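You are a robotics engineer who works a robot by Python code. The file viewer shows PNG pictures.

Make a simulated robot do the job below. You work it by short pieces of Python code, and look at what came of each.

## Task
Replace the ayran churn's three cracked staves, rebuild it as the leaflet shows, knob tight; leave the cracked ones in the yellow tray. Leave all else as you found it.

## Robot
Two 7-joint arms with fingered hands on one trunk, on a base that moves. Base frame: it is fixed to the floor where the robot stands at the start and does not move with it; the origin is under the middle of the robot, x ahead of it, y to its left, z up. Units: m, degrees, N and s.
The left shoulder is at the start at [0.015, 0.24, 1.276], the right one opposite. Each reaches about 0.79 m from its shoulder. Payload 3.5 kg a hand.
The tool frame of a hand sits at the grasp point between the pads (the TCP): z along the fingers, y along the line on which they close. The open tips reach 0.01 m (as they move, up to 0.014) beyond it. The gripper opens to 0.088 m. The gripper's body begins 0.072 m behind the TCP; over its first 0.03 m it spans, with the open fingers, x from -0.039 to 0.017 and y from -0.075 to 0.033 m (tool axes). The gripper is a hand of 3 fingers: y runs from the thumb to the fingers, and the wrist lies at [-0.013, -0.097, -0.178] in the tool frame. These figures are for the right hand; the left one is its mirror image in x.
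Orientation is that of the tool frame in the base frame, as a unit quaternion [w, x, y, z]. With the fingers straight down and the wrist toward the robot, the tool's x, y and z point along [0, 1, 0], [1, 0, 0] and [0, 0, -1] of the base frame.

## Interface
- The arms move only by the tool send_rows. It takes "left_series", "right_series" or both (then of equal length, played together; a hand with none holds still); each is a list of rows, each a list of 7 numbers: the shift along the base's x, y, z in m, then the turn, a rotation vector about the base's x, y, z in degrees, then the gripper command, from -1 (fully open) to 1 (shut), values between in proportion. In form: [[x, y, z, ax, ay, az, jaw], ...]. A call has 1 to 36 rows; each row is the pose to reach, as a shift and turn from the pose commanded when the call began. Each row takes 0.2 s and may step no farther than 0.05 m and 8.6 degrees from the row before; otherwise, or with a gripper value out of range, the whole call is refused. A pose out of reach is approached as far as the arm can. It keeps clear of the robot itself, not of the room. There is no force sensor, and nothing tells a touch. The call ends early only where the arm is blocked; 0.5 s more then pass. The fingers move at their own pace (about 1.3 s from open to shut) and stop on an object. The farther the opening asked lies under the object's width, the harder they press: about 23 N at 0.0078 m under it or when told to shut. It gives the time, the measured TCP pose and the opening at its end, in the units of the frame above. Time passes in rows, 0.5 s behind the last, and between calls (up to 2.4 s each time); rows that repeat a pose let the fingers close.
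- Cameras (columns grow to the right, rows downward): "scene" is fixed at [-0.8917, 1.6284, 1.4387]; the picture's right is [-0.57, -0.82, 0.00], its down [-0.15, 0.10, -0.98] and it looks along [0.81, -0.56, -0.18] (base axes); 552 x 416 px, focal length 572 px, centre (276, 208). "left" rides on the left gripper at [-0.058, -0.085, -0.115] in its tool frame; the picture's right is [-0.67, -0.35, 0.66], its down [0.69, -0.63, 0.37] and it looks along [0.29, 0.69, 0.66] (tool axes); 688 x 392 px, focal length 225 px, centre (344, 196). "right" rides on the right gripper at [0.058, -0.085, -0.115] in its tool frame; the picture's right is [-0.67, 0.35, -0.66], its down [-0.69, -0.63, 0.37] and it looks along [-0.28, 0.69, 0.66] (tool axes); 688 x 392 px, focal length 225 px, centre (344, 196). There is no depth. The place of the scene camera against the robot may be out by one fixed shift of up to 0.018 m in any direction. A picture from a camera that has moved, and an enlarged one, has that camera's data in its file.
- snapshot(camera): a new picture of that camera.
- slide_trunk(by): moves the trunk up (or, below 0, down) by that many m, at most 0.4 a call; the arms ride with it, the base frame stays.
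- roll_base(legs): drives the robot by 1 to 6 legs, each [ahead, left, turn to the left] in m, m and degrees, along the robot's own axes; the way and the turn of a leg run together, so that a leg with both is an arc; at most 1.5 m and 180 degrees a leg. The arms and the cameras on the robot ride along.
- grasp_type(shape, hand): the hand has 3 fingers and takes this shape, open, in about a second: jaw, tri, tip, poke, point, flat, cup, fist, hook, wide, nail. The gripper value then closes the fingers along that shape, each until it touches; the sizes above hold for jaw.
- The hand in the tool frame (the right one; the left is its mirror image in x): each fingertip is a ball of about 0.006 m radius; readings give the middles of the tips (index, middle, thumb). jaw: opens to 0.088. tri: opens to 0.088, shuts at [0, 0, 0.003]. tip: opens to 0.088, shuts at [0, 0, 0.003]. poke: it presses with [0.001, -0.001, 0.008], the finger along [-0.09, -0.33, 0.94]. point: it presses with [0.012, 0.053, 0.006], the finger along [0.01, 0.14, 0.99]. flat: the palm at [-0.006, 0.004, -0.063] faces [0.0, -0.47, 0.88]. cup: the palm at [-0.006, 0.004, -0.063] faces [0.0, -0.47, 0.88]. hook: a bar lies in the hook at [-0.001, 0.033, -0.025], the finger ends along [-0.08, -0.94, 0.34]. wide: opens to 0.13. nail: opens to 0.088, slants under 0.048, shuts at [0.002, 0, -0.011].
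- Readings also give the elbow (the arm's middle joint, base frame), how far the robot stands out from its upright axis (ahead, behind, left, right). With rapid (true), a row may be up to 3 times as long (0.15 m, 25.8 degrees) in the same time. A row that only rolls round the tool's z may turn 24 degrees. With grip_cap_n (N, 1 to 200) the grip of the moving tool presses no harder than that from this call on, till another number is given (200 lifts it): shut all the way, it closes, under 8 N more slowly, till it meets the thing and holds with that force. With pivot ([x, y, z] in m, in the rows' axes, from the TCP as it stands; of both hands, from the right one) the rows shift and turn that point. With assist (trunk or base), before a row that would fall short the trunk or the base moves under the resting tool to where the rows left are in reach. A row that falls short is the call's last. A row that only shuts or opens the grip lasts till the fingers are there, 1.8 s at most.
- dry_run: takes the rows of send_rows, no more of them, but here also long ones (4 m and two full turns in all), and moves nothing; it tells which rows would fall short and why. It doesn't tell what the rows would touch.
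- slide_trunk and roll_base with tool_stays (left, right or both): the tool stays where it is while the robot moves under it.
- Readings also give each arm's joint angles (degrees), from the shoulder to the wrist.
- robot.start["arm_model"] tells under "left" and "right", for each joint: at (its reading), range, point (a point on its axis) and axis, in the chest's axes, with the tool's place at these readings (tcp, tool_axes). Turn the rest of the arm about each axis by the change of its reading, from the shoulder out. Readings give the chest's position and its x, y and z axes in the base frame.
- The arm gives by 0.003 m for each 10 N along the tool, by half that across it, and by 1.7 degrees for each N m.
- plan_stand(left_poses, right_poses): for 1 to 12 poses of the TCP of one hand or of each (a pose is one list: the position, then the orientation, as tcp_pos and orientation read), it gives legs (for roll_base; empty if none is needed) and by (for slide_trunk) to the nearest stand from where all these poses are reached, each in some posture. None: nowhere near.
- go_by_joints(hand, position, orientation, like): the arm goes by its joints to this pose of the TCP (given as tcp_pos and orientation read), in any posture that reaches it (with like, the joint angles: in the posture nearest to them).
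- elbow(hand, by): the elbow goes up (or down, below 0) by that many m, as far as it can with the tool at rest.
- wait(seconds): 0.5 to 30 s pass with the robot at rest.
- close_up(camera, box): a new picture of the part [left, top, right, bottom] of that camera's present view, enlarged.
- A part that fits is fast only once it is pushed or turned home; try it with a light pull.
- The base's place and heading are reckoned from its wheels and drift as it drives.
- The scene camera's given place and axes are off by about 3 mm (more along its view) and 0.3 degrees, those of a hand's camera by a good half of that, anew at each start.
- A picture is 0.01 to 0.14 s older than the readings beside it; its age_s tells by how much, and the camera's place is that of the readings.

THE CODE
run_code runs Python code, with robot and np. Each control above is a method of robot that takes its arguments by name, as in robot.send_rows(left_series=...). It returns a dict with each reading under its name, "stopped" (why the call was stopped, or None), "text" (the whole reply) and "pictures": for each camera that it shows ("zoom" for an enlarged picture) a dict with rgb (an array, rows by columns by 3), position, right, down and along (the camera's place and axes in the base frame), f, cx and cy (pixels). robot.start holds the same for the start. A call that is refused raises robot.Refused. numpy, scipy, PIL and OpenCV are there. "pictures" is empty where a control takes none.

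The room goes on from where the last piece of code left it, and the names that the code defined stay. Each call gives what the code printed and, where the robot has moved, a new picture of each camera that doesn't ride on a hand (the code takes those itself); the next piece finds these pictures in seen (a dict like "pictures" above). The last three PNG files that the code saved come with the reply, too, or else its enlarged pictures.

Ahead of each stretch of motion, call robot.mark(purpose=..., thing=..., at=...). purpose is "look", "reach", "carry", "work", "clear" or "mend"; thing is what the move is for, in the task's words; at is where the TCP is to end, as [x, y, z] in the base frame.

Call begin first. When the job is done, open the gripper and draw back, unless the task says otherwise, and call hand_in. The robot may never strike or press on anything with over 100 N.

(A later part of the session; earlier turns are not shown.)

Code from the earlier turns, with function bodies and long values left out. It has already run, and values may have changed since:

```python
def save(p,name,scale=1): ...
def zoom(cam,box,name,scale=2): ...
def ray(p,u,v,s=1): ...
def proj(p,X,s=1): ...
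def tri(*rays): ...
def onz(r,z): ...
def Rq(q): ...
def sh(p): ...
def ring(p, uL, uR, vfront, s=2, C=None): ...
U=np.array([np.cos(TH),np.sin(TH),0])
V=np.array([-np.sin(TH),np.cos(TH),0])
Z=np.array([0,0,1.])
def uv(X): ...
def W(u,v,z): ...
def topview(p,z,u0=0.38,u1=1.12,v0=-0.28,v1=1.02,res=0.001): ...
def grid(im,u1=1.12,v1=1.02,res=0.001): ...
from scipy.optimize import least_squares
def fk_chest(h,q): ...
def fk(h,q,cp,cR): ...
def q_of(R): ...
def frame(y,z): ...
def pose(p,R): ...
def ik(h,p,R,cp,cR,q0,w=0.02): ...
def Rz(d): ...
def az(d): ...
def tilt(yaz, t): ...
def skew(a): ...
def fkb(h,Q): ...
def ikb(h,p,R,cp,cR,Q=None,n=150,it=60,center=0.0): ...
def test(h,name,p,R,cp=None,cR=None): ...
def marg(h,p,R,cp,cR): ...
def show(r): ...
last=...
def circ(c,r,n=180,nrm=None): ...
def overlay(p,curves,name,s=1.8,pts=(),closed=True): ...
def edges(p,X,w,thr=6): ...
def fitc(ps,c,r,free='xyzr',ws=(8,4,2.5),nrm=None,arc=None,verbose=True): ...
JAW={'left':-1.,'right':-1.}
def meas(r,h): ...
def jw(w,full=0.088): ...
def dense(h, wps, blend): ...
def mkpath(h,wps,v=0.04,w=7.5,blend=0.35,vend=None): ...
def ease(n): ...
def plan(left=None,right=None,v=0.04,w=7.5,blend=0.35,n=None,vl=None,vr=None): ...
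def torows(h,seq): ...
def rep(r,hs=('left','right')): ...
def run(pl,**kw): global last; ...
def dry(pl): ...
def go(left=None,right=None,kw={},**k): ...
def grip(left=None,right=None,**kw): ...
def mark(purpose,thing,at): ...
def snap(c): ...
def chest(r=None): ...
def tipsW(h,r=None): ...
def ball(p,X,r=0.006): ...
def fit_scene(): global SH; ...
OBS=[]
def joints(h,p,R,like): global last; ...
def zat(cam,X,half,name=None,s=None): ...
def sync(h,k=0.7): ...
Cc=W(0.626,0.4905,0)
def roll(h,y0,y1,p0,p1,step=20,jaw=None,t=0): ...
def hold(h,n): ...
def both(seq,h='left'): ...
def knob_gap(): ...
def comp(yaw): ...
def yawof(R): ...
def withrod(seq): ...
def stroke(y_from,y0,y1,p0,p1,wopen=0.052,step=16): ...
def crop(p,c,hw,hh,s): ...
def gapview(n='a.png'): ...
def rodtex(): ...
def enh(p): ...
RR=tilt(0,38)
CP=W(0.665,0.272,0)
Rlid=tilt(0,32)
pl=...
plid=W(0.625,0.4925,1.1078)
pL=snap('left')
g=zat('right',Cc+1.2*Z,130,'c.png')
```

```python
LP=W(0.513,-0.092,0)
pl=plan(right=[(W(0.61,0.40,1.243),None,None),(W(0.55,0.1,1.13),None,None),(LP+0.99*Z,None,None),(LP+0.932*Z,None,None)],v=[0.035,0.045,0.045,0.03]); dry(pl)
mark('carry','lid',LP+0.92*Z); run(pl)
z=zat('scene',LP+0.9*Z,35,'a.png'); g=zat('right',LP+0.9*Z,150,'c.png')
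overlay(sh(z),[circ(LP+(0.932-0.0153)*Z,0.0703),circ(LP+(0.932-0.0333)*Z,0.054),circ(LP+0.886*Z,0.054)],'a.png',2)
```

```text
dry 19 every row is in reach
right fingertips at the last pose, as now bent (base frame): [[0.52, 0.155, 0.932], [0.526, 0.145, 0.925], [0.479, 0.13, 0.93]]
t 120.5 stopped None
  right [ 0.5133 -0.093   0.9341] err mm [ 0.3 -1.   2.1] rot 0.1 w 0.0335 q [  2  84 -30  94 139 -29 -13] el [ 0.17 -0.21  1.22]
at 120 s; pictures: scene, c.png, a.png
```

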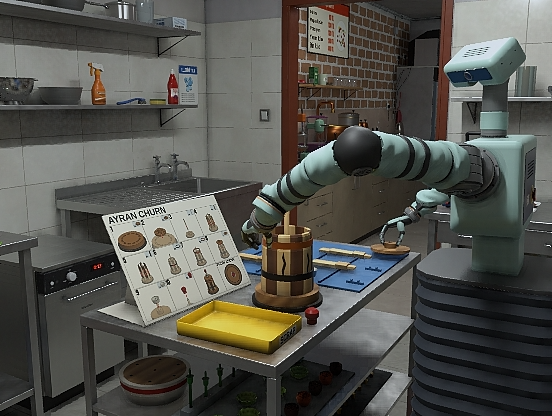

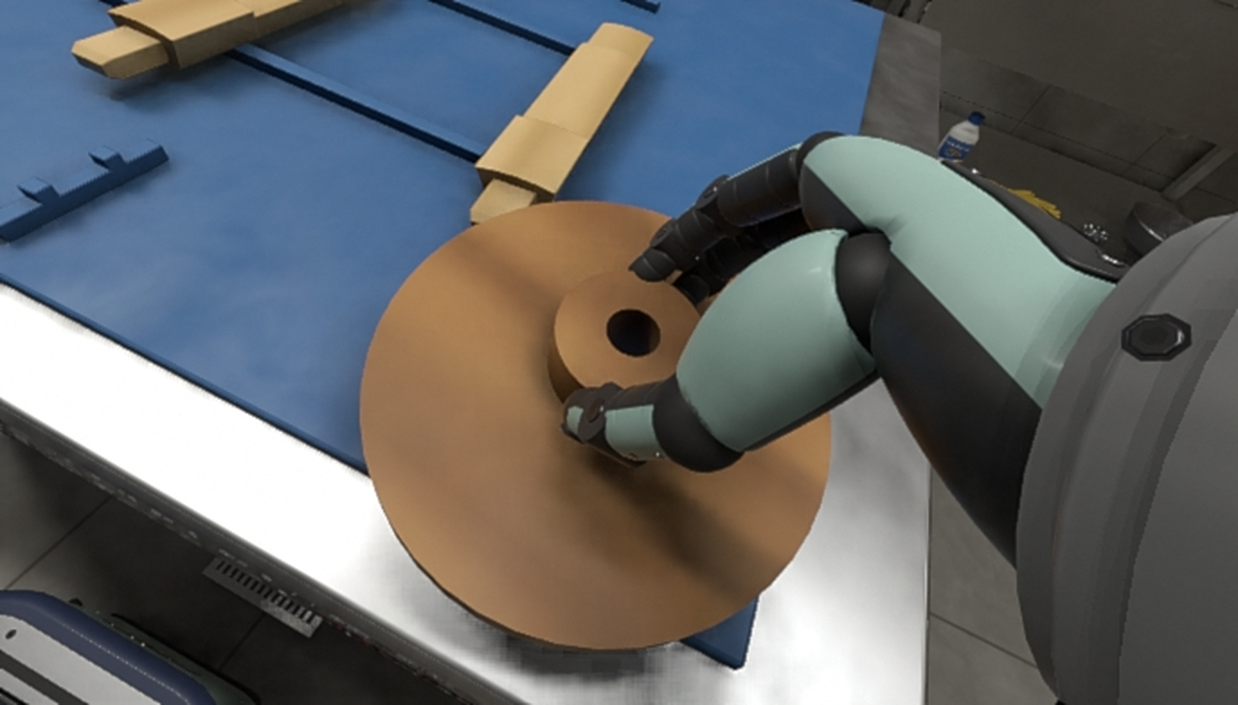

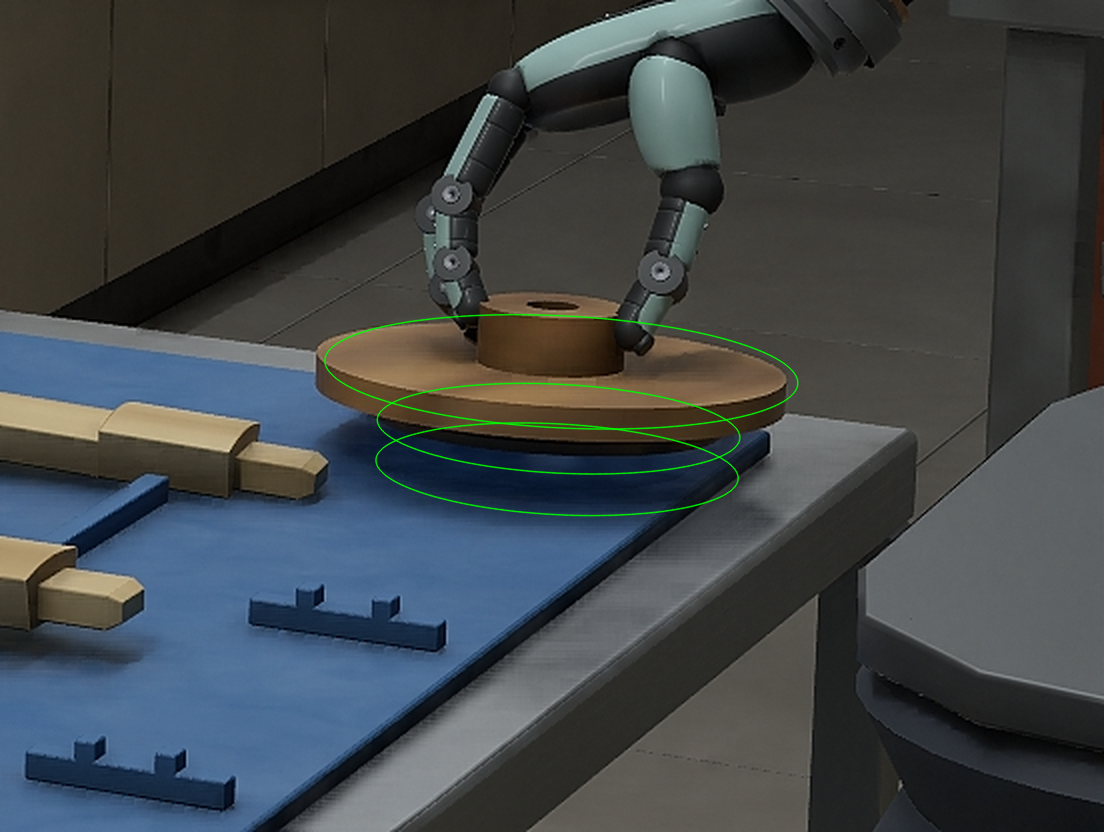

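```python
mark('carry','lid',LP+0.9175*Z)
go(right=[(LP+0.9178*Z,None,None)],v=0.005)
lid_put=last
mark('clear','lid',LP+0.98*Z)
grip(right=jw(0.066))
z=zat('scene',LP+0.9*Z,35,'a.png')
gl=zat('right',LP+0.9*Z,150)
g=zat('left',Cc+1.04*Z,130,'b.png'); OBS.append(g)
```

```text
t 121.5 stopped None
  right [ 0.5127 -0.0926  0.9207] err mm [-0.3 -0.6  2.9] rot 0.1 w 0.0338 q [  2  81 -30  92 138 -29 -14] el [ 0.17 -0.2   1.21]
t 123.2 stopped None
  right [ 0.5129 -0.0924  0.9204] err mm [-0.1 -0.4  2.6] rot 0.2 w 0.0701 q [  2  81 -30  92 138 -29 -14] el [ 0.17 -0.2   1.21]
at 123 s; pictures: scene, a.png, b.png
```

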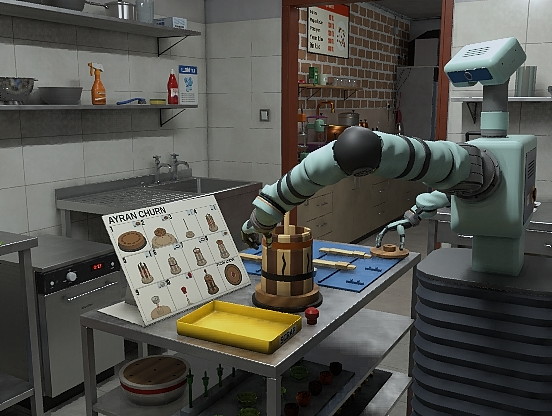

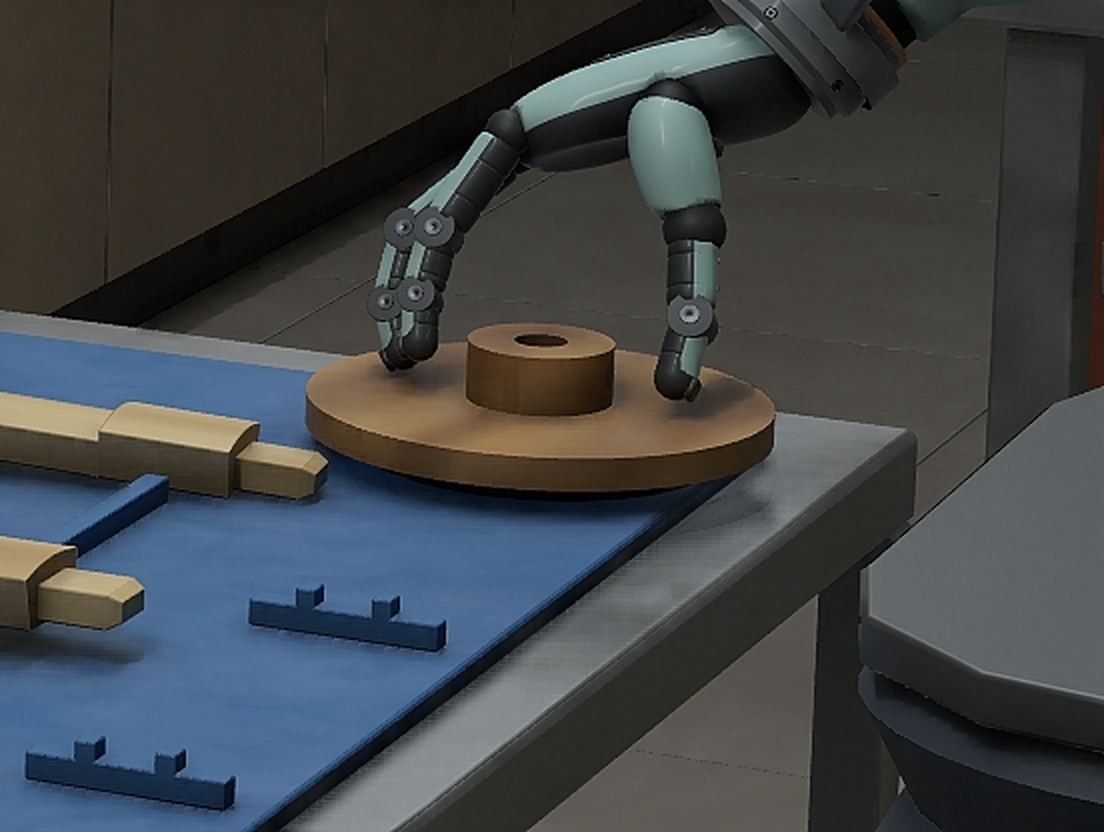

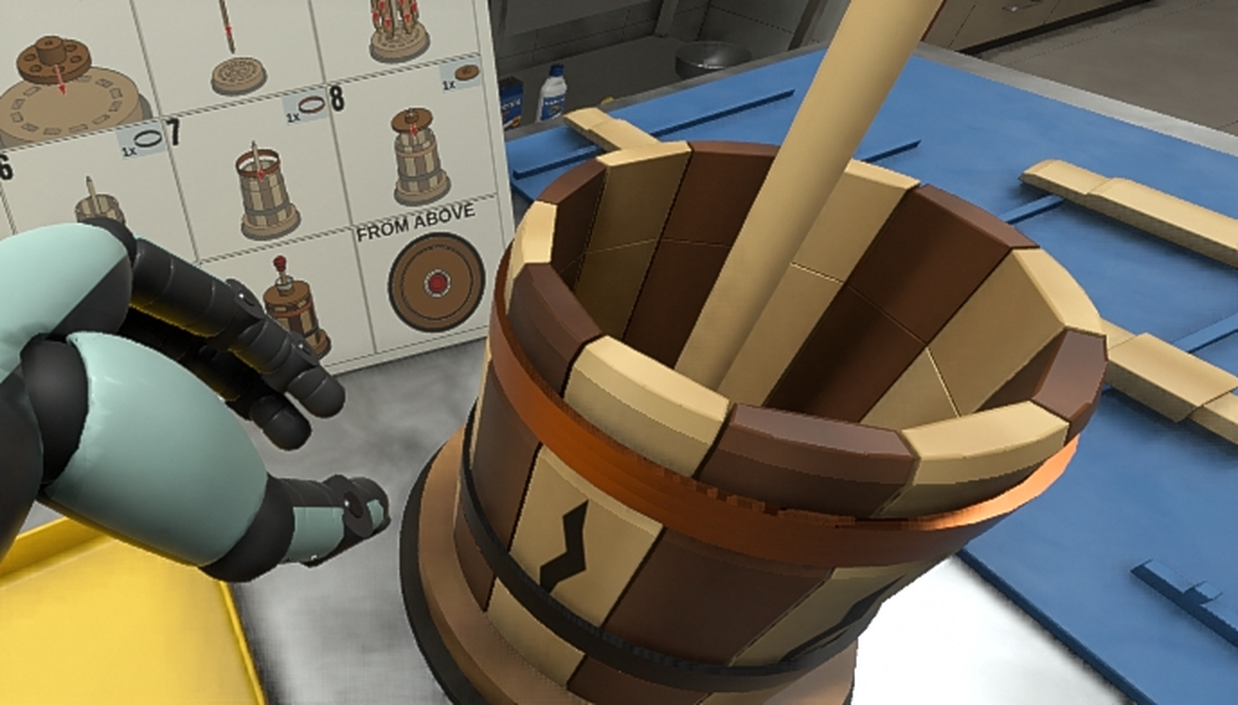

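```python
pl=plan(right=[(LP+0.975*Z-0.005*V,None,None),(W(0.56,0.1,1.06),RR,None),(W(0.626,0.36,1.07),RR,None)],v=[0.025,0.045,0.045]); r=dry(pl)
if 'every row' in r['text']:
    mark('reach','copper hoop',W(0.626,0.36,1.07)); run(pl)
    last=robot.grasp_type(shape='tip',hand='right'); JAW['right']=-1.
    last=robot.grasp_type(shape='tip',hand='left'); JAW['left']=-1.
    rep(last); print(last['left_fingertips'],last['right_fingertips'])
    gL=zat('left',Cc+1.03*Z,150,'a.png'); gR=zat('right',Cc+1.03*Z,150,'b.png'); OBS+= [gL,gR]
    z=zat('scene',Cc+1.06*Z,55,'c.png')
```

```text
dry 15 every row is in reach
right fingertips at the last pose, as now bent (base frame): [[0.439, 0.618, 1.071], [0.453, 0.611, 1.063], [0.37, 0.58, 1.068]]
t 127.5 stopped None
  right [0.6246 0.361  1.0699] err mm [-1.4  1.  -0.1] rot 0.1 w 0.0664 q [ 61  38 -58 105  57 -66 111] el [ 0.42 -0.02  1.17]
t 129.3 stopped None
  left [0.6268 0.624  1.0703] err mm [ 0.8 -1.   0.3] rot 0.4 w 0.0795 q [  82   88 -102  102  142  -16   10] el [0.29 0.84 1.34]
  right [0.6247 0.3611 1.0699] err mm [-1.3  1.1 -0.1] rot 0.1 w 0.0828 q [ 61  38 -58 105  57 -66 111] el [ 0.42 -0.02  1.17]
[[0.0005, 0.0459, 0.0026], [0.0065, -0.0022, -0.0358], [-0.0001, -0.0493, 0.0017]] [[0.0008, 0.0486, 0.0016], [-0.0083, -0.0033, -0.0389], [0.0004, -0.0505, 0.0008]]
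at 135 s; pictures: scene, a.png, b.png, c.png
```

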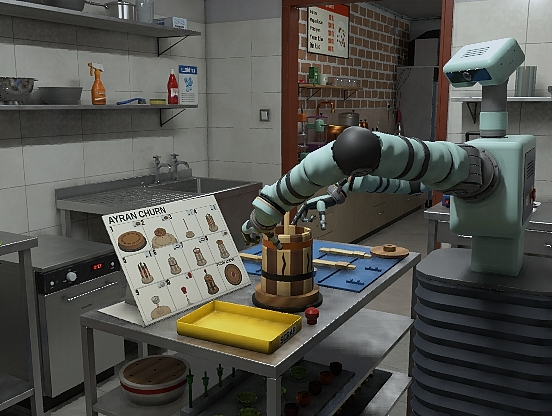

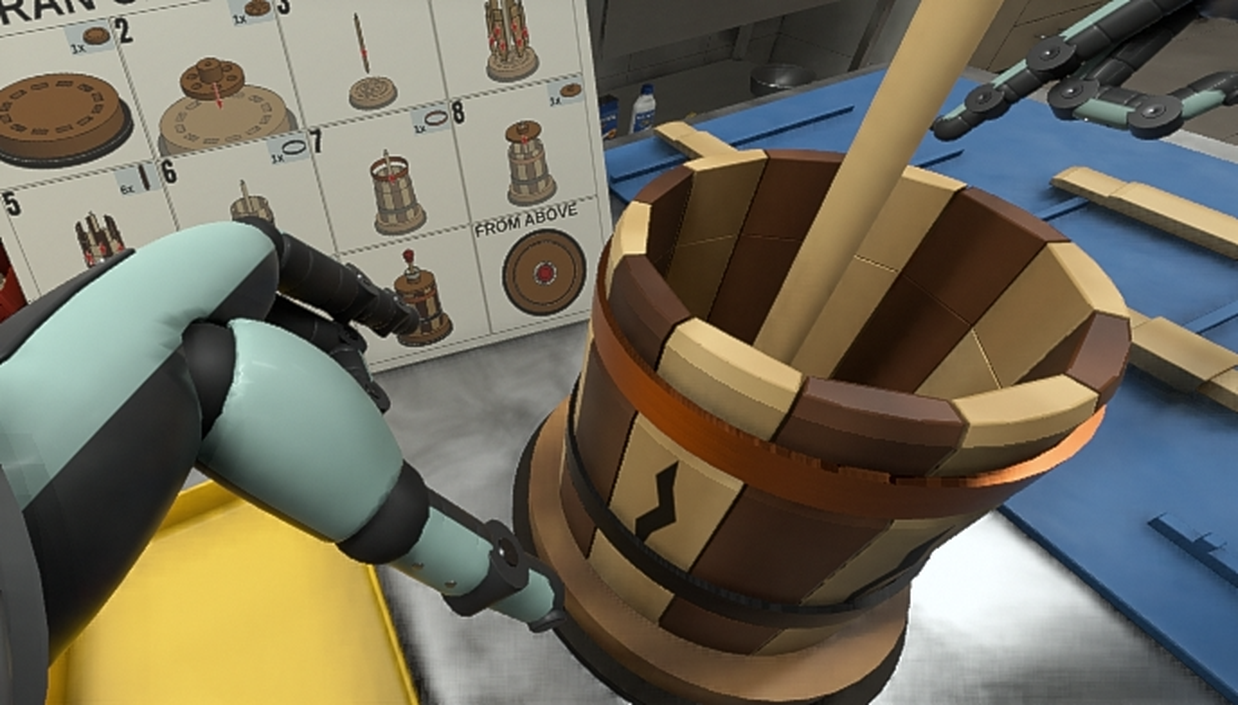

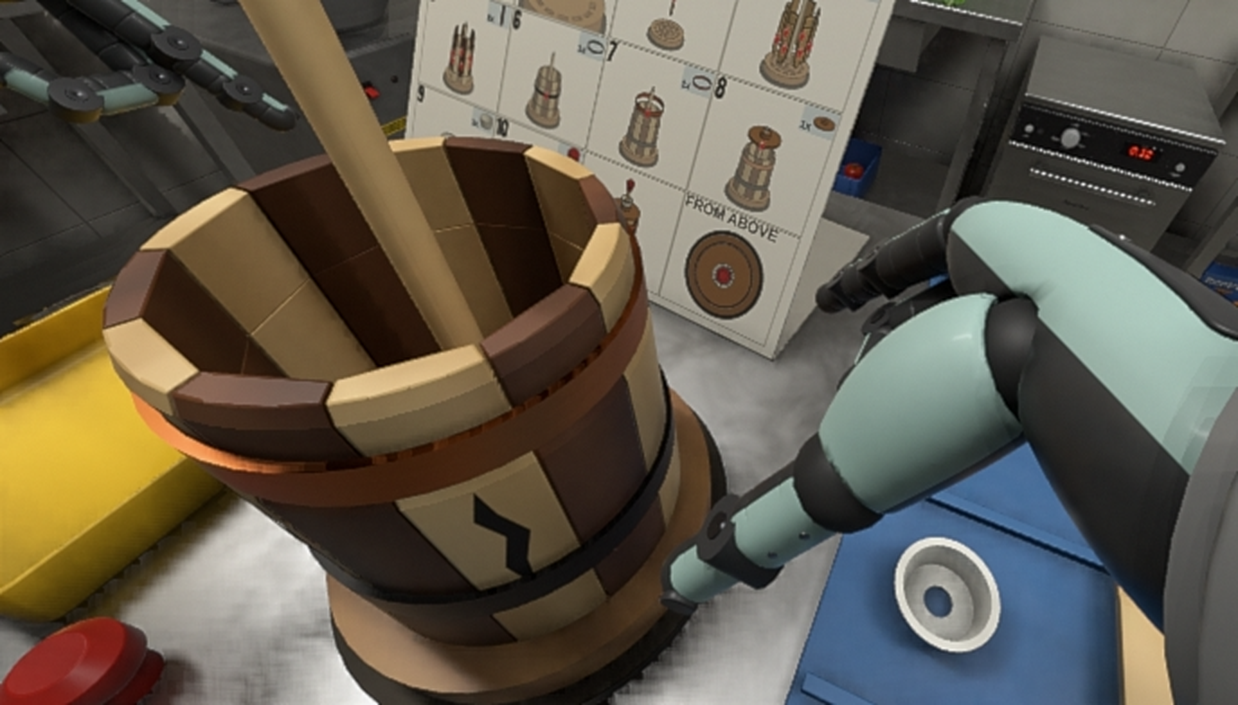

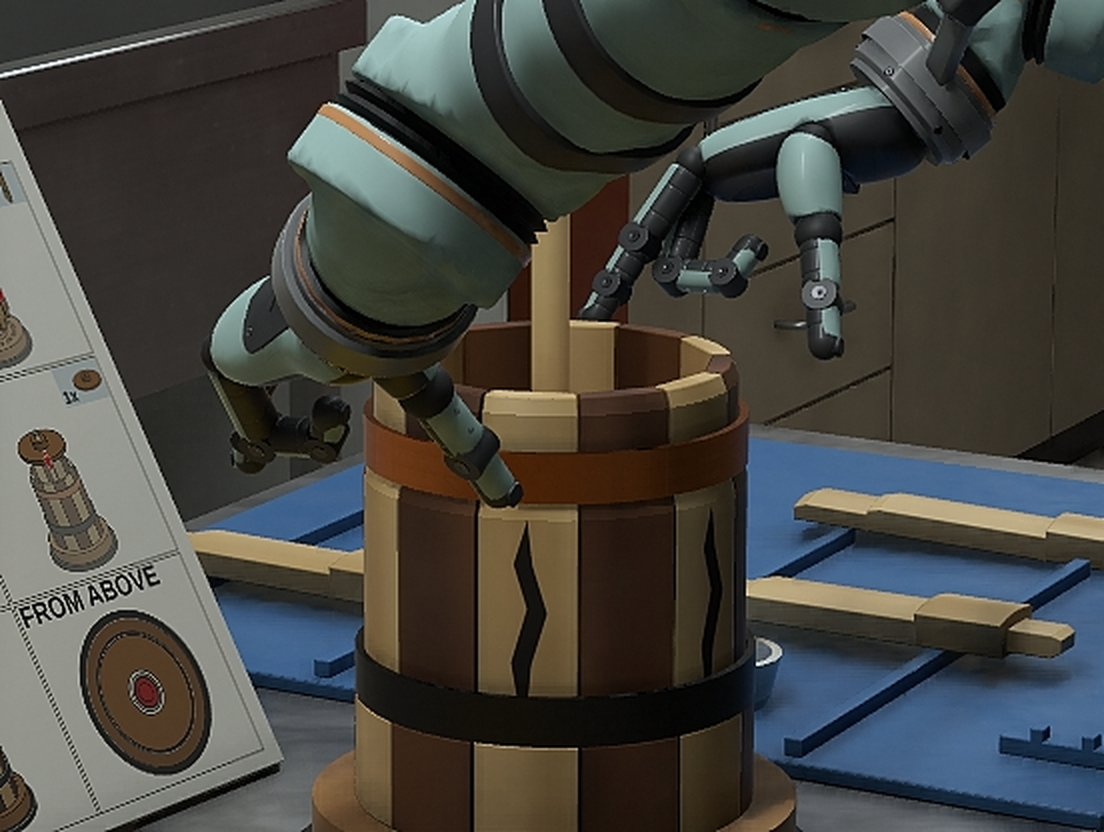

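```python
cl={96:(696,318),126:(805,376),156:(956,401),186:(1067,376),216:(1094,311),246:(1053,243),276:(958,190),336:(767,155),6:(693,168),36:(650,204),66:(645,254)}
cr={216:(332,382),246:(480,345),276:(570,285),306:(598,224),336:(580,180),6:(525,153),36:(446,146),186:(201,371),156:(141,319),126:(165,251),96:(246,194)}
def fitcorners(views,ri=None,x0=(0.626,0.492,1.082,0,0.058)):
    def f(x):
        r_=x[4] if ri is None else ri
        return np.concatenate([(proj(p,W(x[0],x[1],x[2])+r_*az(a+x[3]),1.8)-np.array(q)) for p,c in views for a,q in c.items()]+[[(x[4]-0.058)*(0 if ri is None else 1e3)]])
    s=least_squares(f,x0,loss='soft_l1',x_scale=[1e-3,1e-3,1e-3,1,1e-3]); print(s.x,'rms',np.sqrt(np.mean(s.fun**2)).round(2)); return s.x
fitcorners([(gL,cl),(gR,cr)])
for ri in (0.057,0.058):
    fitcorners([(gL,cl)],ri);fitcorners([(gR,cr)],ri)
for h,p in(('left',gL),('right',gR)):
    pp,R=meas(last,h); print(h,(p['position']-pp)@R)
def pair(c,D,yaw=0,t=38,jaw=None):
    # both hands facing a hoop with centre c; D: TCP distance from the axis
    return (c+D*az(90+yaw),tilt(yaw,-t),jaw),(c-D*az(90+yaw),tilt(yaw,t),jaw)
def pplan(stations,**k):
    ps=[pair(*s) for s in stations]; return plan(left=[a for a,b in ps],right=[b for a,b in ps],**k)
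P2=W(0.516,0.082,0); P1=W(0.524,0.272,0)
dry(pplan([(Cc+1.056*Z,0.072,0,38,jw(0.026)),(Cc+1.21*Z,0.072),(W(0.58,0.33,1.21),0.072,4),(P2+0.98*Z,0.072,8),(P2+0.897*Z,0.072,8)]))
dry(pplan([(Cc+0.968*Z,0.076,0,38,jw(0.026)),(Cc+1.21*Z,0.076),(W(0.54,0.33,1.21),0.076,-4),(P1+0.98*Z,0.076,-4),(P1+0.897*Z,0.076,-4)]))
```

```text
[ 0.6271  0.495   1.0825 -0.9008  0.0588] rms 2.98
[ 0.6251  0.4976  1.0836 -1.0406  0.058 ] rms 1.83
[ 0.6245  0.4884  1.0876 -1.1193  0.058 ] rms 1.55
[ 0.6265  0.4949  1.0817 -1.0406  0.058 ] rms 1.83
[ 0.6259  0.491   1.0857 -1.1193  0.058 ] rms 1.55
left [-0.0567 -0.0833 -0.1149]
right [ 0.0582 -0.0839 -0.1154]
dry 24 every row is in reach
left fingertips at the last pose, as now bent (base frame): [[0.43, 0.384, 0.896], [0.37, 0.381, 0.924], [0.348, 0.33, 0.896]]
right fingertips at the last pose, as now bent (base frame): [[0.508, 0.267, 0.896], [0.483, 0.211, 0.923], [0.427, 0.21, 0.896]]
dry 24 every row is in reach
left fingertips at the last pose, as now bent (base frame): [[0.37, 0.56, 0.896], [0.311, 0.57, 0.924], [0.279, 0.524, 0.896]]
right fingertips at the last pose, as now bent (base frame): [[0.426, 0.421, 0.896], [0.39, 0.372, 0.923], [0.335, 0.384, 0.896]]
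at 139 s; pictures: scene
```

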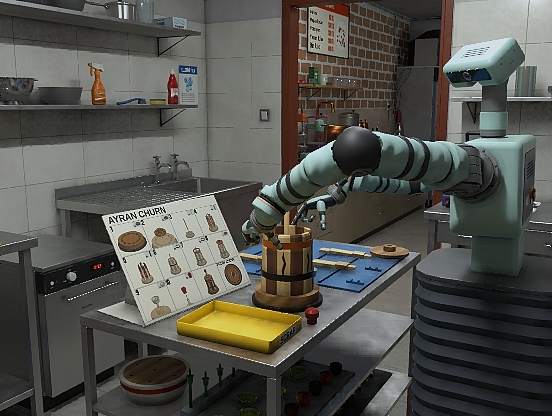

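```python
Cc=W(0.626,0.4913,0); ZTOP=1.0833
sync('left',0.3); sync('right',0.5)
hc=Cc+1.0592*Z
mark('reach','copper hoop',hc-0.081*V)
run(pplan([(hc+0.003*Z,0.10,0,38,jw(0.026)),(hc,0.081)],v=0.015))
def tipinfo(c):
    for h in('left','right'):
        T=tipsW(h); print(h,[ (np.linalg.norm((t-c)[:2]).round(4),round(float(t[2]),4),round(float(uv(t-c)[0]),4)) for t in T[[0,2]]], last[h+'_fingertips'][0],last[h+'_fingertips'][2])
tipinfo(Cc)
gL=zat('left',tipsW('left')[[0,2]].mean(0),70,'a.png'); gR=zat('right',tipsW('right')[[0,2]].mean(0),70,'b.png'); z=zat('scene',Cc+1.06*Z,35,'c.png')
```

```text
t 141.0 stopped None
  left [0.6284 0.5723 1.0582] err mm [ 2.4  0.  -1. ] rot 0.4 w 0.0262 q [  96   80 -120  107  132   -3   19] el [0.33 0.81 1.36]
  right [0.6278 0.41   1.0595] err mm [ 1.8 -0.3  0.3] rot 0.1 w 0.0263 q [ 63  29 -60  99  54 -67 114] el [0.43 0.02 1.16]
left [(np.float64(0.08), 1.0568, 0.0183), (np.float64(0.0814), 1.0565, -0.0165)] [-0.0016, 0.0159, 0.0029] [0.0, -0.0189, 0.0023]
right [(np.float64(0.0813), 1.0572, 0.0189), (np.float64(0.0821), 1.0569, -0.0195)] [0.0003, 0.0171, 0.0032] [-0.0004, -0.0213, 0.003]
at 141 s; pictures: scene, a.png, b.png, c.png
```

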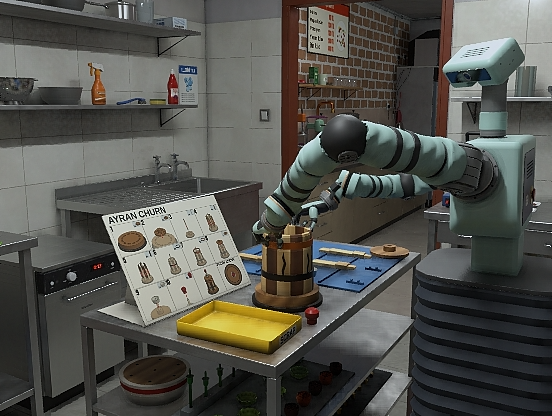

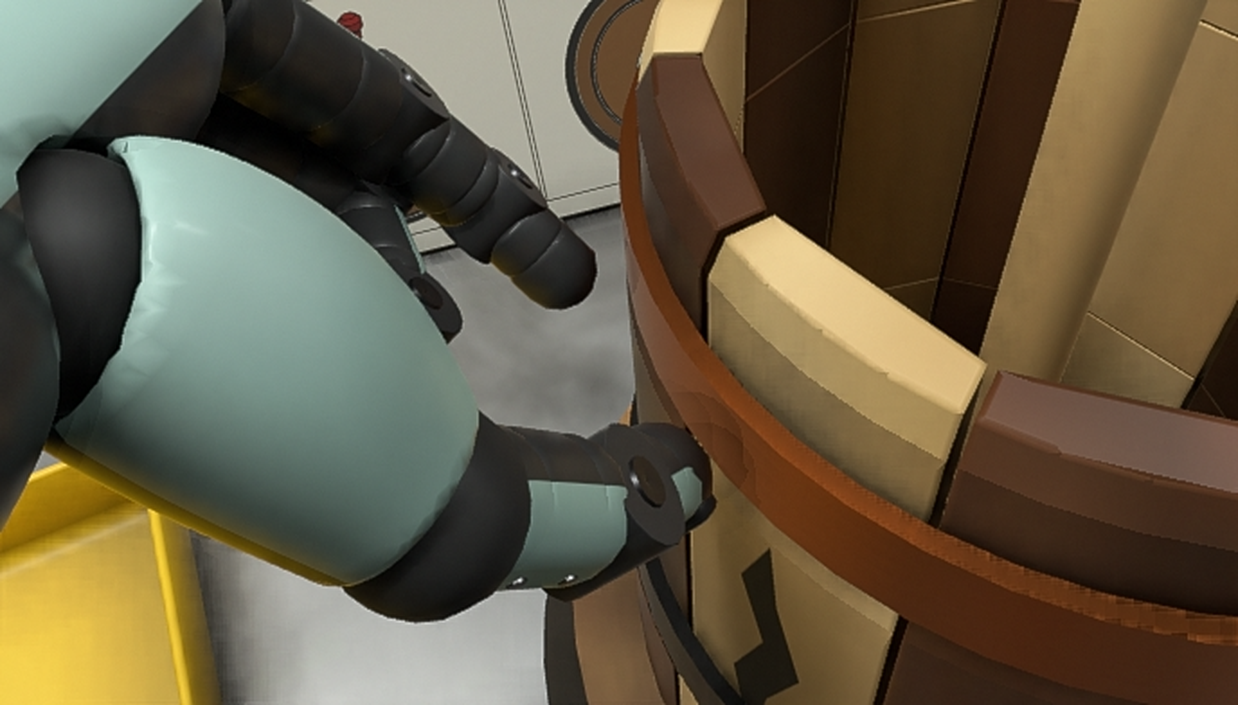

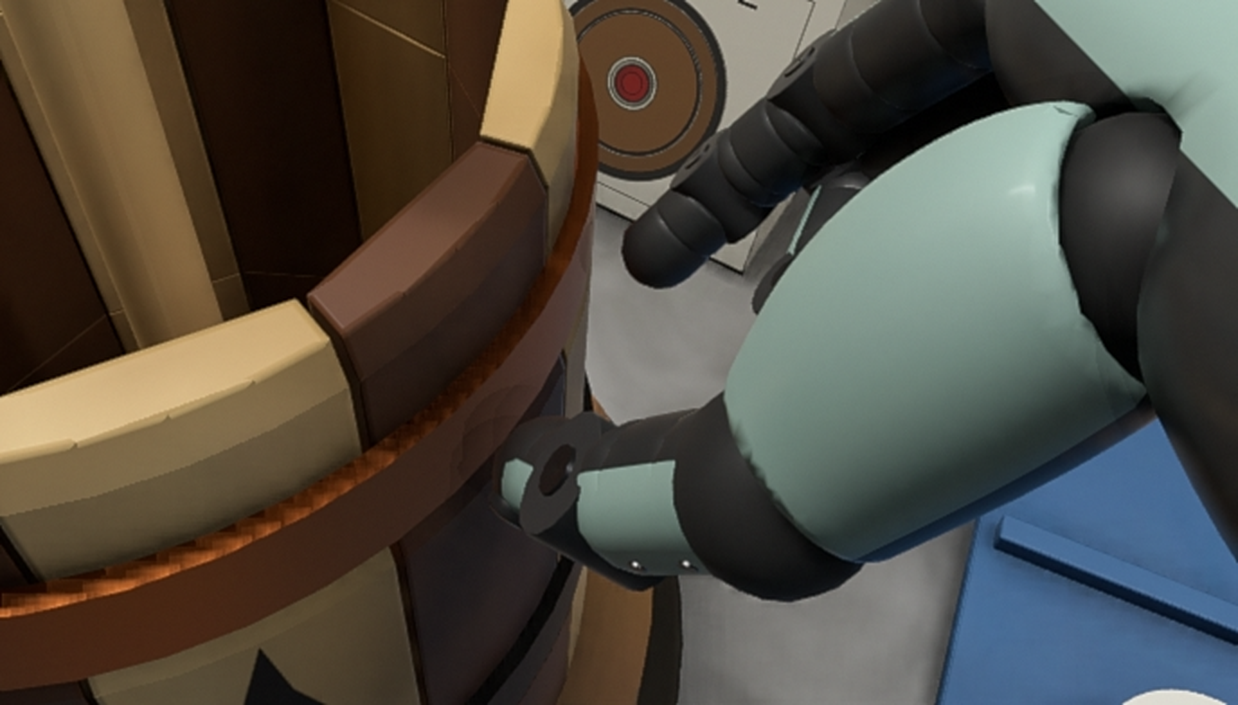

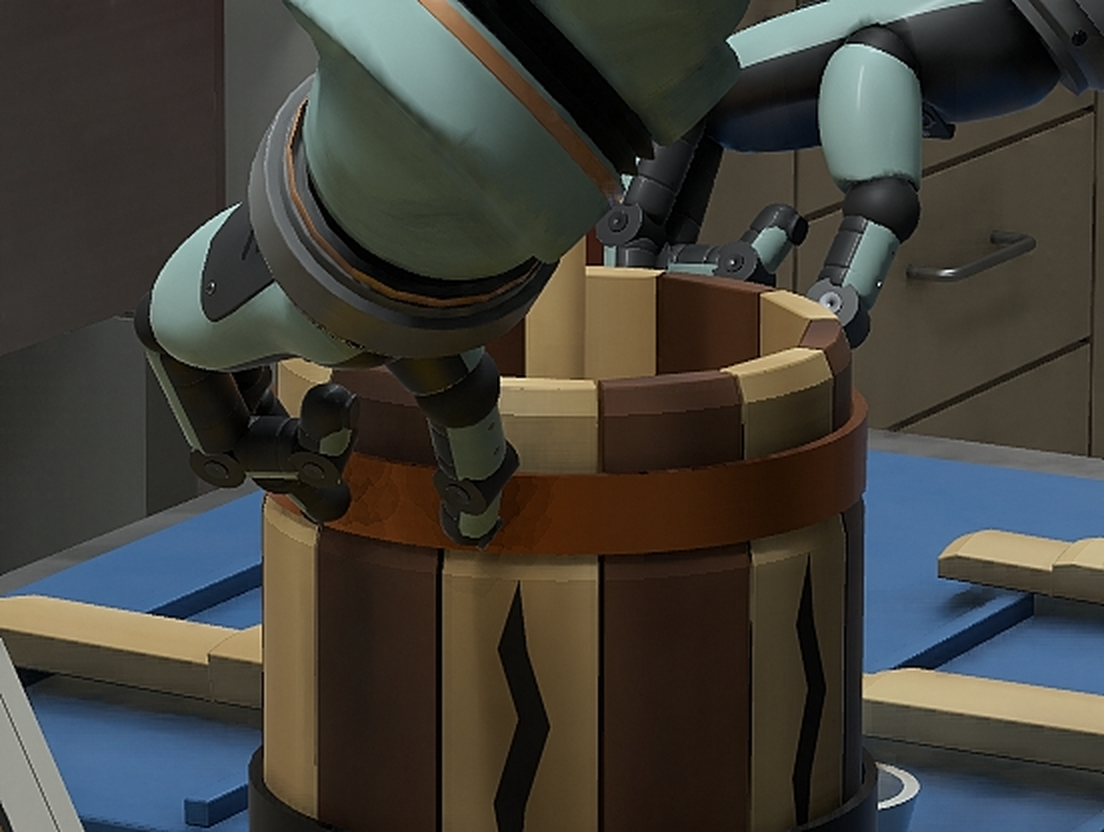

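```python
hc=W(0.625,0.4913,1.0600)
mark('work','copper hoop',hc-0.0705*V)
run(pplan([(hc,0.0705)],v=0.004)); tipinfo(Cc)
mark('carry','copper hoop',hc-0.0705*V+0.012*Z)
run(pplan([(hc+0.012*Z,0.0705)],v=0.004)); tipinfo(Cc)
gL=zat('left',tipsW('left')[[0,2]].mean(0),70,'a.png'); gR=zat('right',tipsW('right')[[0,2]].mean(0),70,'b.png'); z=zat('scene',Cc+1.06*Z,35,'c.png')
```

```text
t 142.1 stopped None
  left [0.626  0.5643 1.0606] err mm [1.  2.5 0.6] rot 0.2 w 0.0277 q [ 100   78 -124  108  132    0   20] el [0.33 0.8  1.37]
  right [0.6265 0.4169 1.0591] err mm [ 1.5 -3.9 -0.9] rot 0.3 w 0.0254 q [ 63  28 -60  98  53 -68 115] el [0.43 0.03 1.16]
left [(np.float64(0.0742), 1.0584, 0.0189), (np.float64(0.0754), 1.0583, -0.0194)] [0.0003, 0.0189, 0.0025] [0.0013, -0.0194, 0.0019]
right [(np.float64(0.0761), 1.0565, 0.0195), (np.float64(0.0767), 1.0573, -0.0193)] [-0.0008, 0.019, 0.0026] [-0.0011, -0.0198, 0.0015]
t 143.2 stopped None
  left [0.6262 0.565  1.0715] err mm [ 1.2  3.2 -0.5] rot 0.4 w 0.0241 q [ 102   79 -126  108  133   -1   21] el [0.33 0.8  1.38]
  right [0.6264 0.4172 1.0708] err mm [ 1.4 -3.6 -1.2] rot 0.5 w 0.0282 q [ 64  28 -60  99  55 -70 116] el [0.43 0.03 1.17]
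left [(np.float64(0.0745), 1.0681, 0.0205), (np.float64(0.0759), 1.0682, -0.0198)] [0.0004, 0.0203, 0.0038] [0.0018, -0.02, 0.0029]
right [(np.float64(0.0747), 1.0686, 0.0206), (np.float64(0.0764), 1.0689, -0.0194)] [0.0006, 0.0202, 0.0033] [-0.0011, -0.0198, 0.0015]
at 143 s; pictures: scene, a.png, b.png, c.png
```

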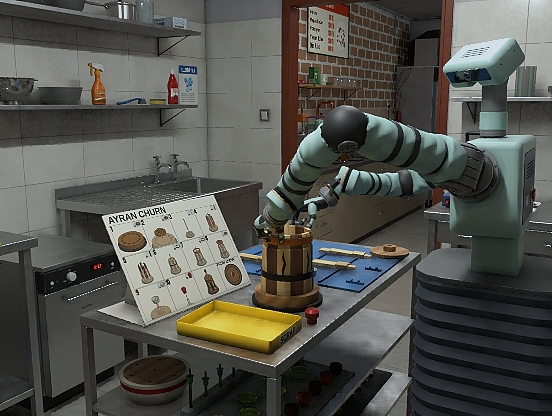

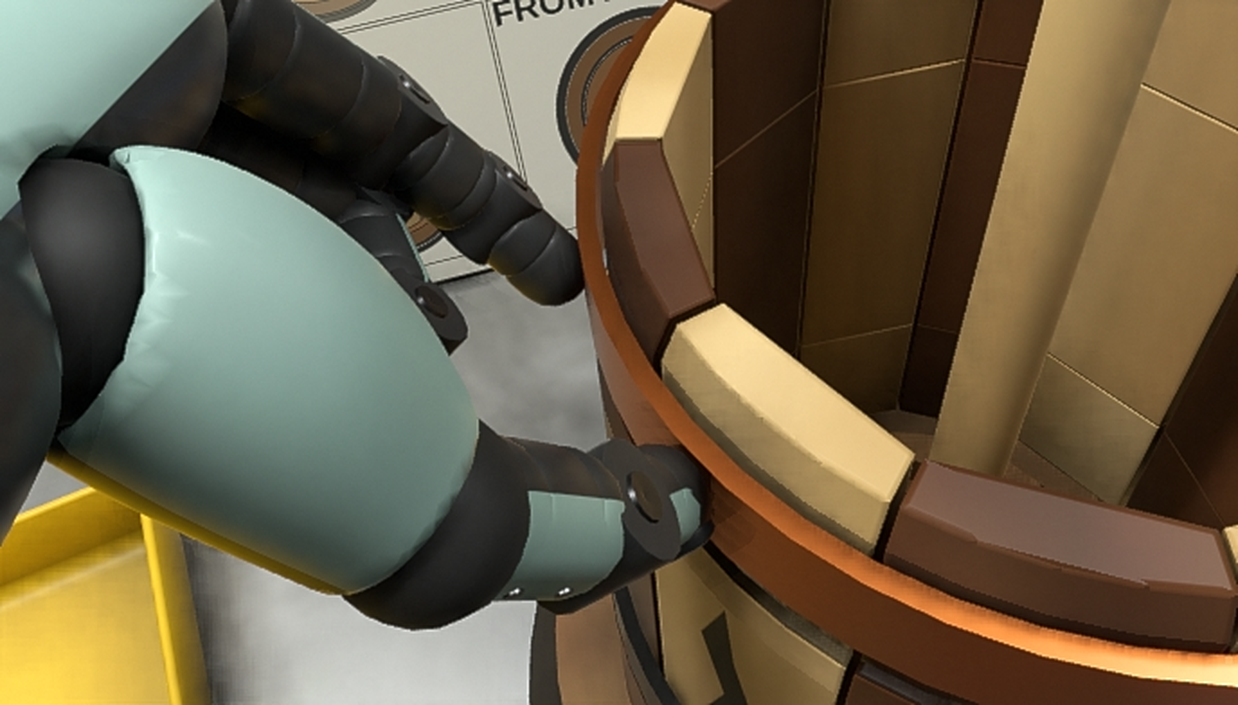

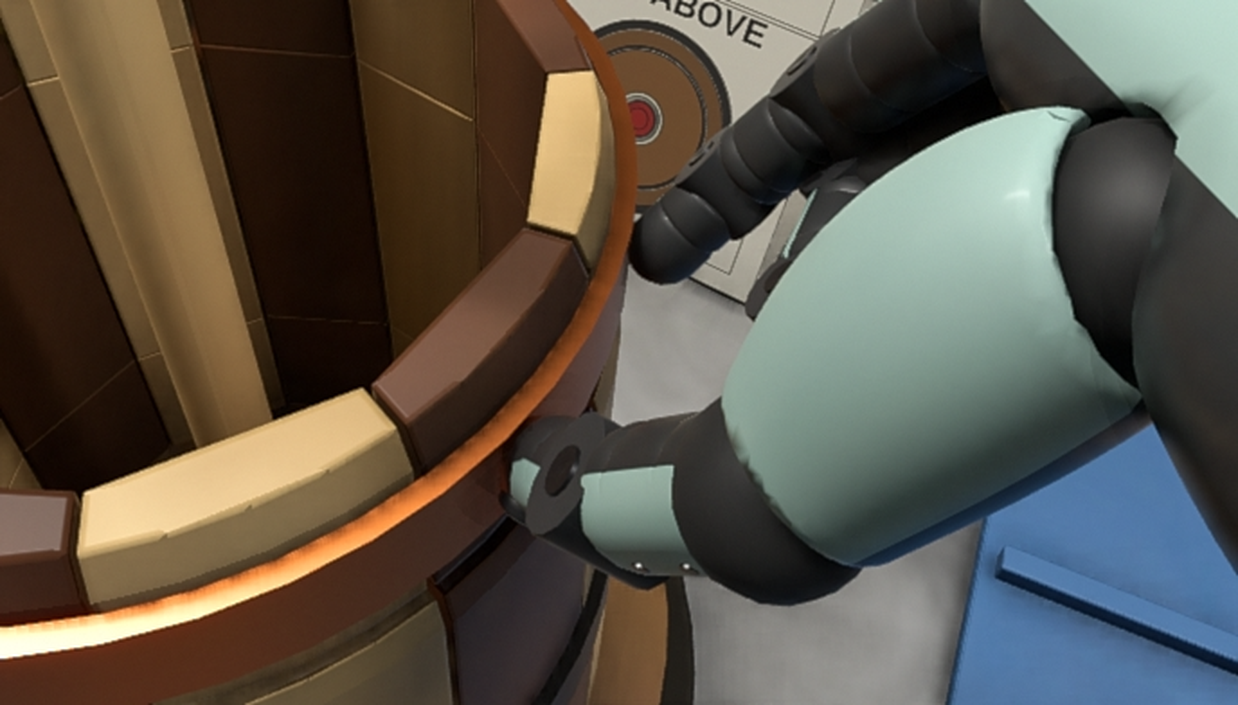

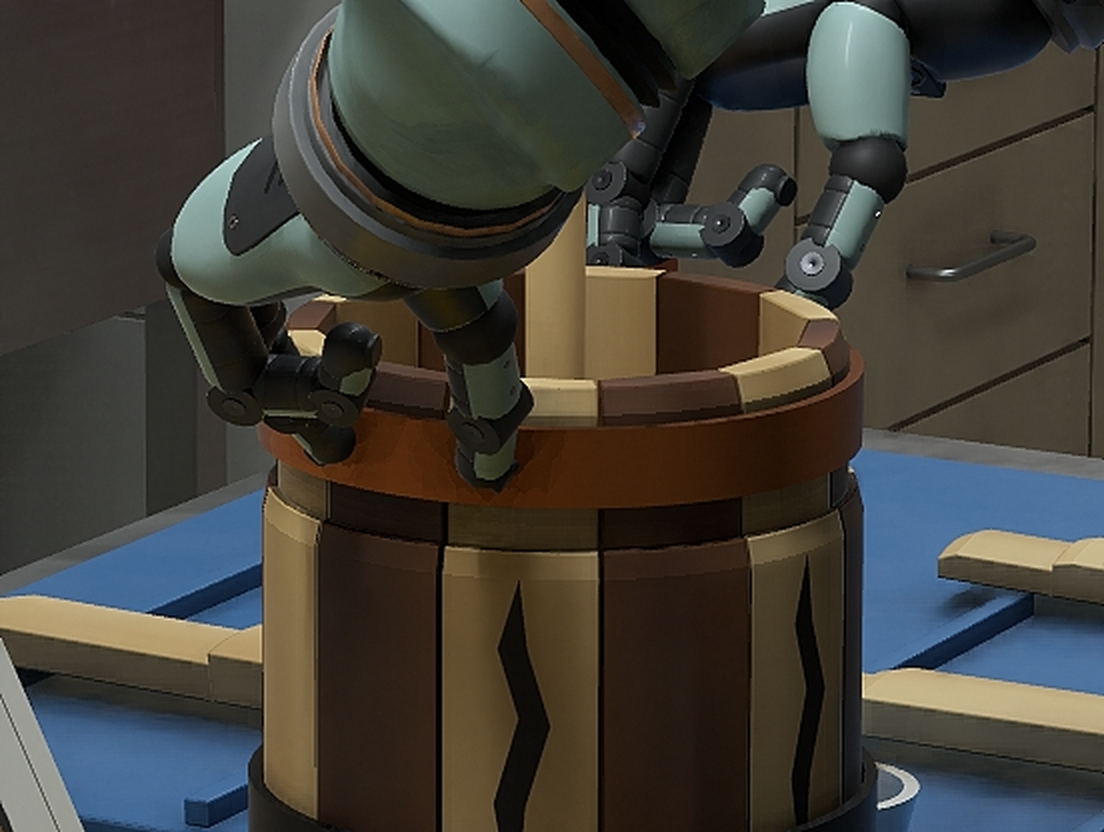

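```python
Dc=0.0705
mark('carry','copper hoop',P2+0.91*Z-Dc*V)
pl=pplan([(hc+0.04*Z,Dc),(hc+0.152*Z,Dc),(W(0.59,0.38,1.212),Dc,2),(W(0.55,0.26,1.14),Dc,5)],v=[0.01,0.028,0.028,0.028]); r=dry(pl)
if 'every row' in r['text']:
    run(pl); tipinfo(W(0.55,0.26,0))
    gL=zat('left',W(0.55,0.28,1.14),150,'a.png'); z=zat('scene',W(0.55,0.26,1.14),45,'c.png')
```

```text
dry 18 every row is in reach
left fingertips at the last pose, as now bent (base frame): [[0.364, 0.542, 1.137], [0.328, 0.558, 1.166], [0.329, 0.523, 1.137]]
right fingertips at the last pose, as now bent (base frame): [[0.435, 0.424, 1.138], [0.432, 0.384, 1.166], [0.401, 0.402, 1.138]]
t 148.0 stopped None
  left [0.545  0.3271 1.14  ] err mm [ 1.1 -3.1  0. ] rot 0.4 w 0.0284 q [ 106   55 -101  130   53  -58  161] el [0.41 0.7  1.4 ]
  right [0.5562 0.1866 1.1392] err mm [ 0.  -3.1 -0.8] rot 0.4 w 0.027 q [ 45  73 -37 127  86 -58  88] el [ 0.3  -0.17  1.23]
left [(np.float64(0.0674), 1.1387, 0.0145), (np.float64(0.069), 1.1384, -0.0243)] [-0.0016, 0.0193, 0.0029] [0.0004, -0.0194, 0.0017]
right [(np.float64(0.0738), 1.1367, 0.025), (np.float64(0.0755), 1.1375, -0.0135)] [0.0003, 0.0191, 0.0034] [-0.0005, -0.0197, 0.0019]
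at 148 s; pictures: scene, a.png, c.png
```

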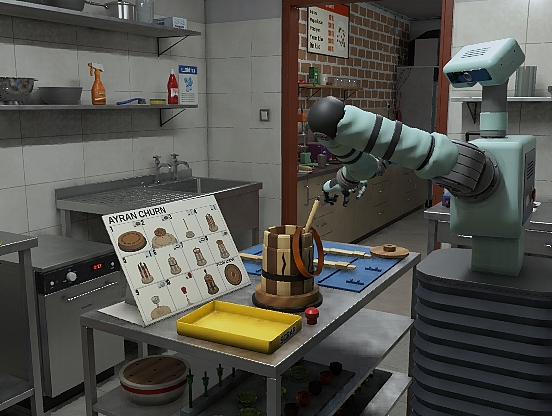

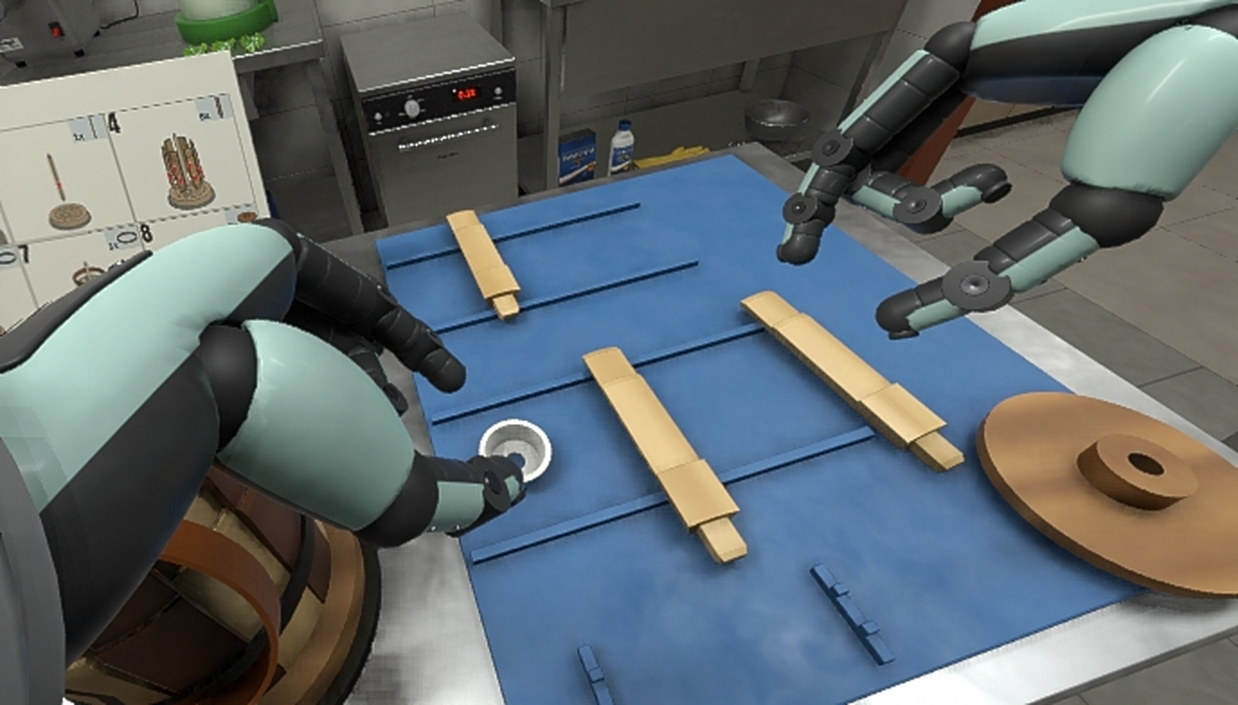

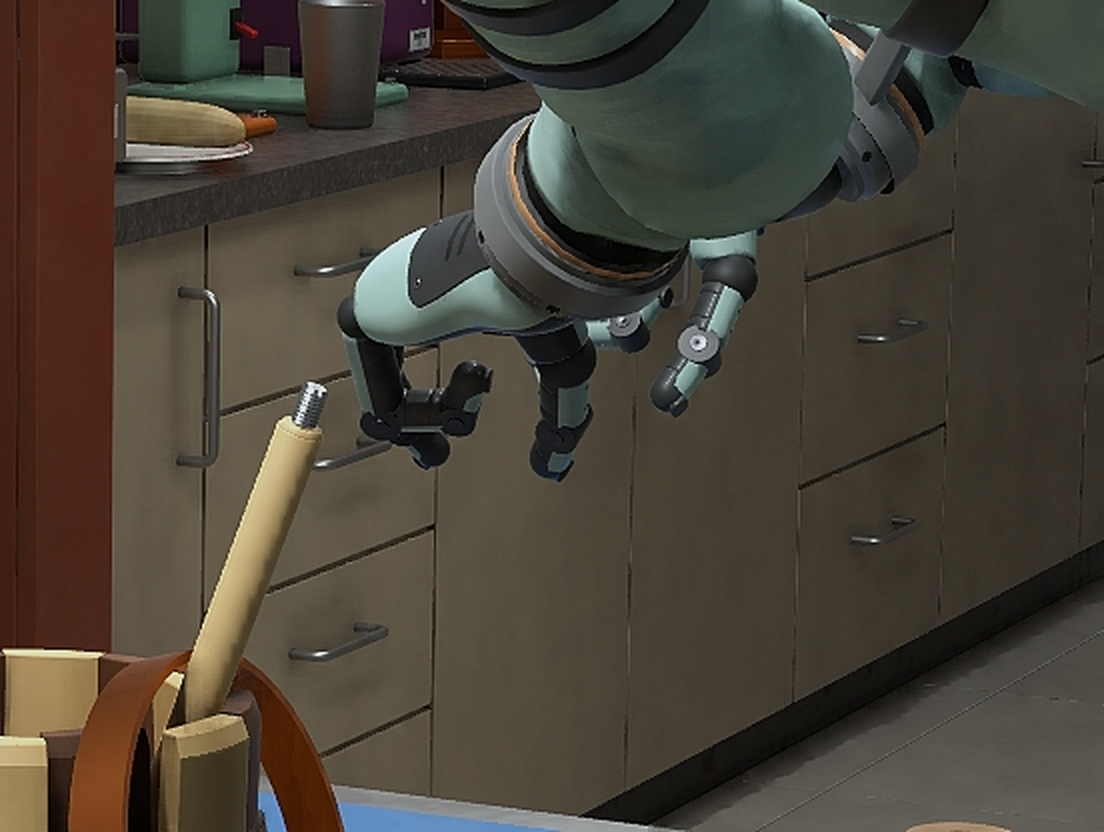

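```python
m1=zat('scene',Cc+1.04*Z-0.03*U,70,'a.png'); pL=snap('left'); save(pL,'b.png',1.8); pR=snap('right'); save(pR,'c.png',1.8)
for h in pl:
    print(h,[tuple(uv(p).round(3)) for p,R,j in pl[h]][5:12])
```

```text
left [(np.float64(0.625), np.float64(0.562), np.float64(1.17)), (np.float64(0.624), np.float64(0.558), np.float64(1.193)), (np.float64(0.62), np.float64(0.546), np.float64(1.207)), (np.float64(0.613), np.float64(0.526), np.float64(1.212)), (np.float64(0.604), np.float64(0.5), np.float64(1.212)), (np.float64(0.596), np.float64(0.475), np.float64(1.211)), (np.float64(0.588), np.float64(0.451), np.float64(1.207))]
right [(np.float64(0.625), np.float64(0.421), np.float64(1.169)), (np.float64(0.624), np.float64(0.418), np.float64(1.192)), (np.float64(0.621), np.float64(0.406), np.float64(1.207)), (np.float64(0.615), np.float64(0.386), np.float64(1.212)), (np.float64(0.607), np.float64(0.361), np.float64(1.212)), (np.float64(0.6), np.float64(0.336), np.float64(1.211)), (np.float64(0.593), np.float64(0.311), np.float64(1.207))]
at 148 s; pictures: a.png, b.png, c.png
```

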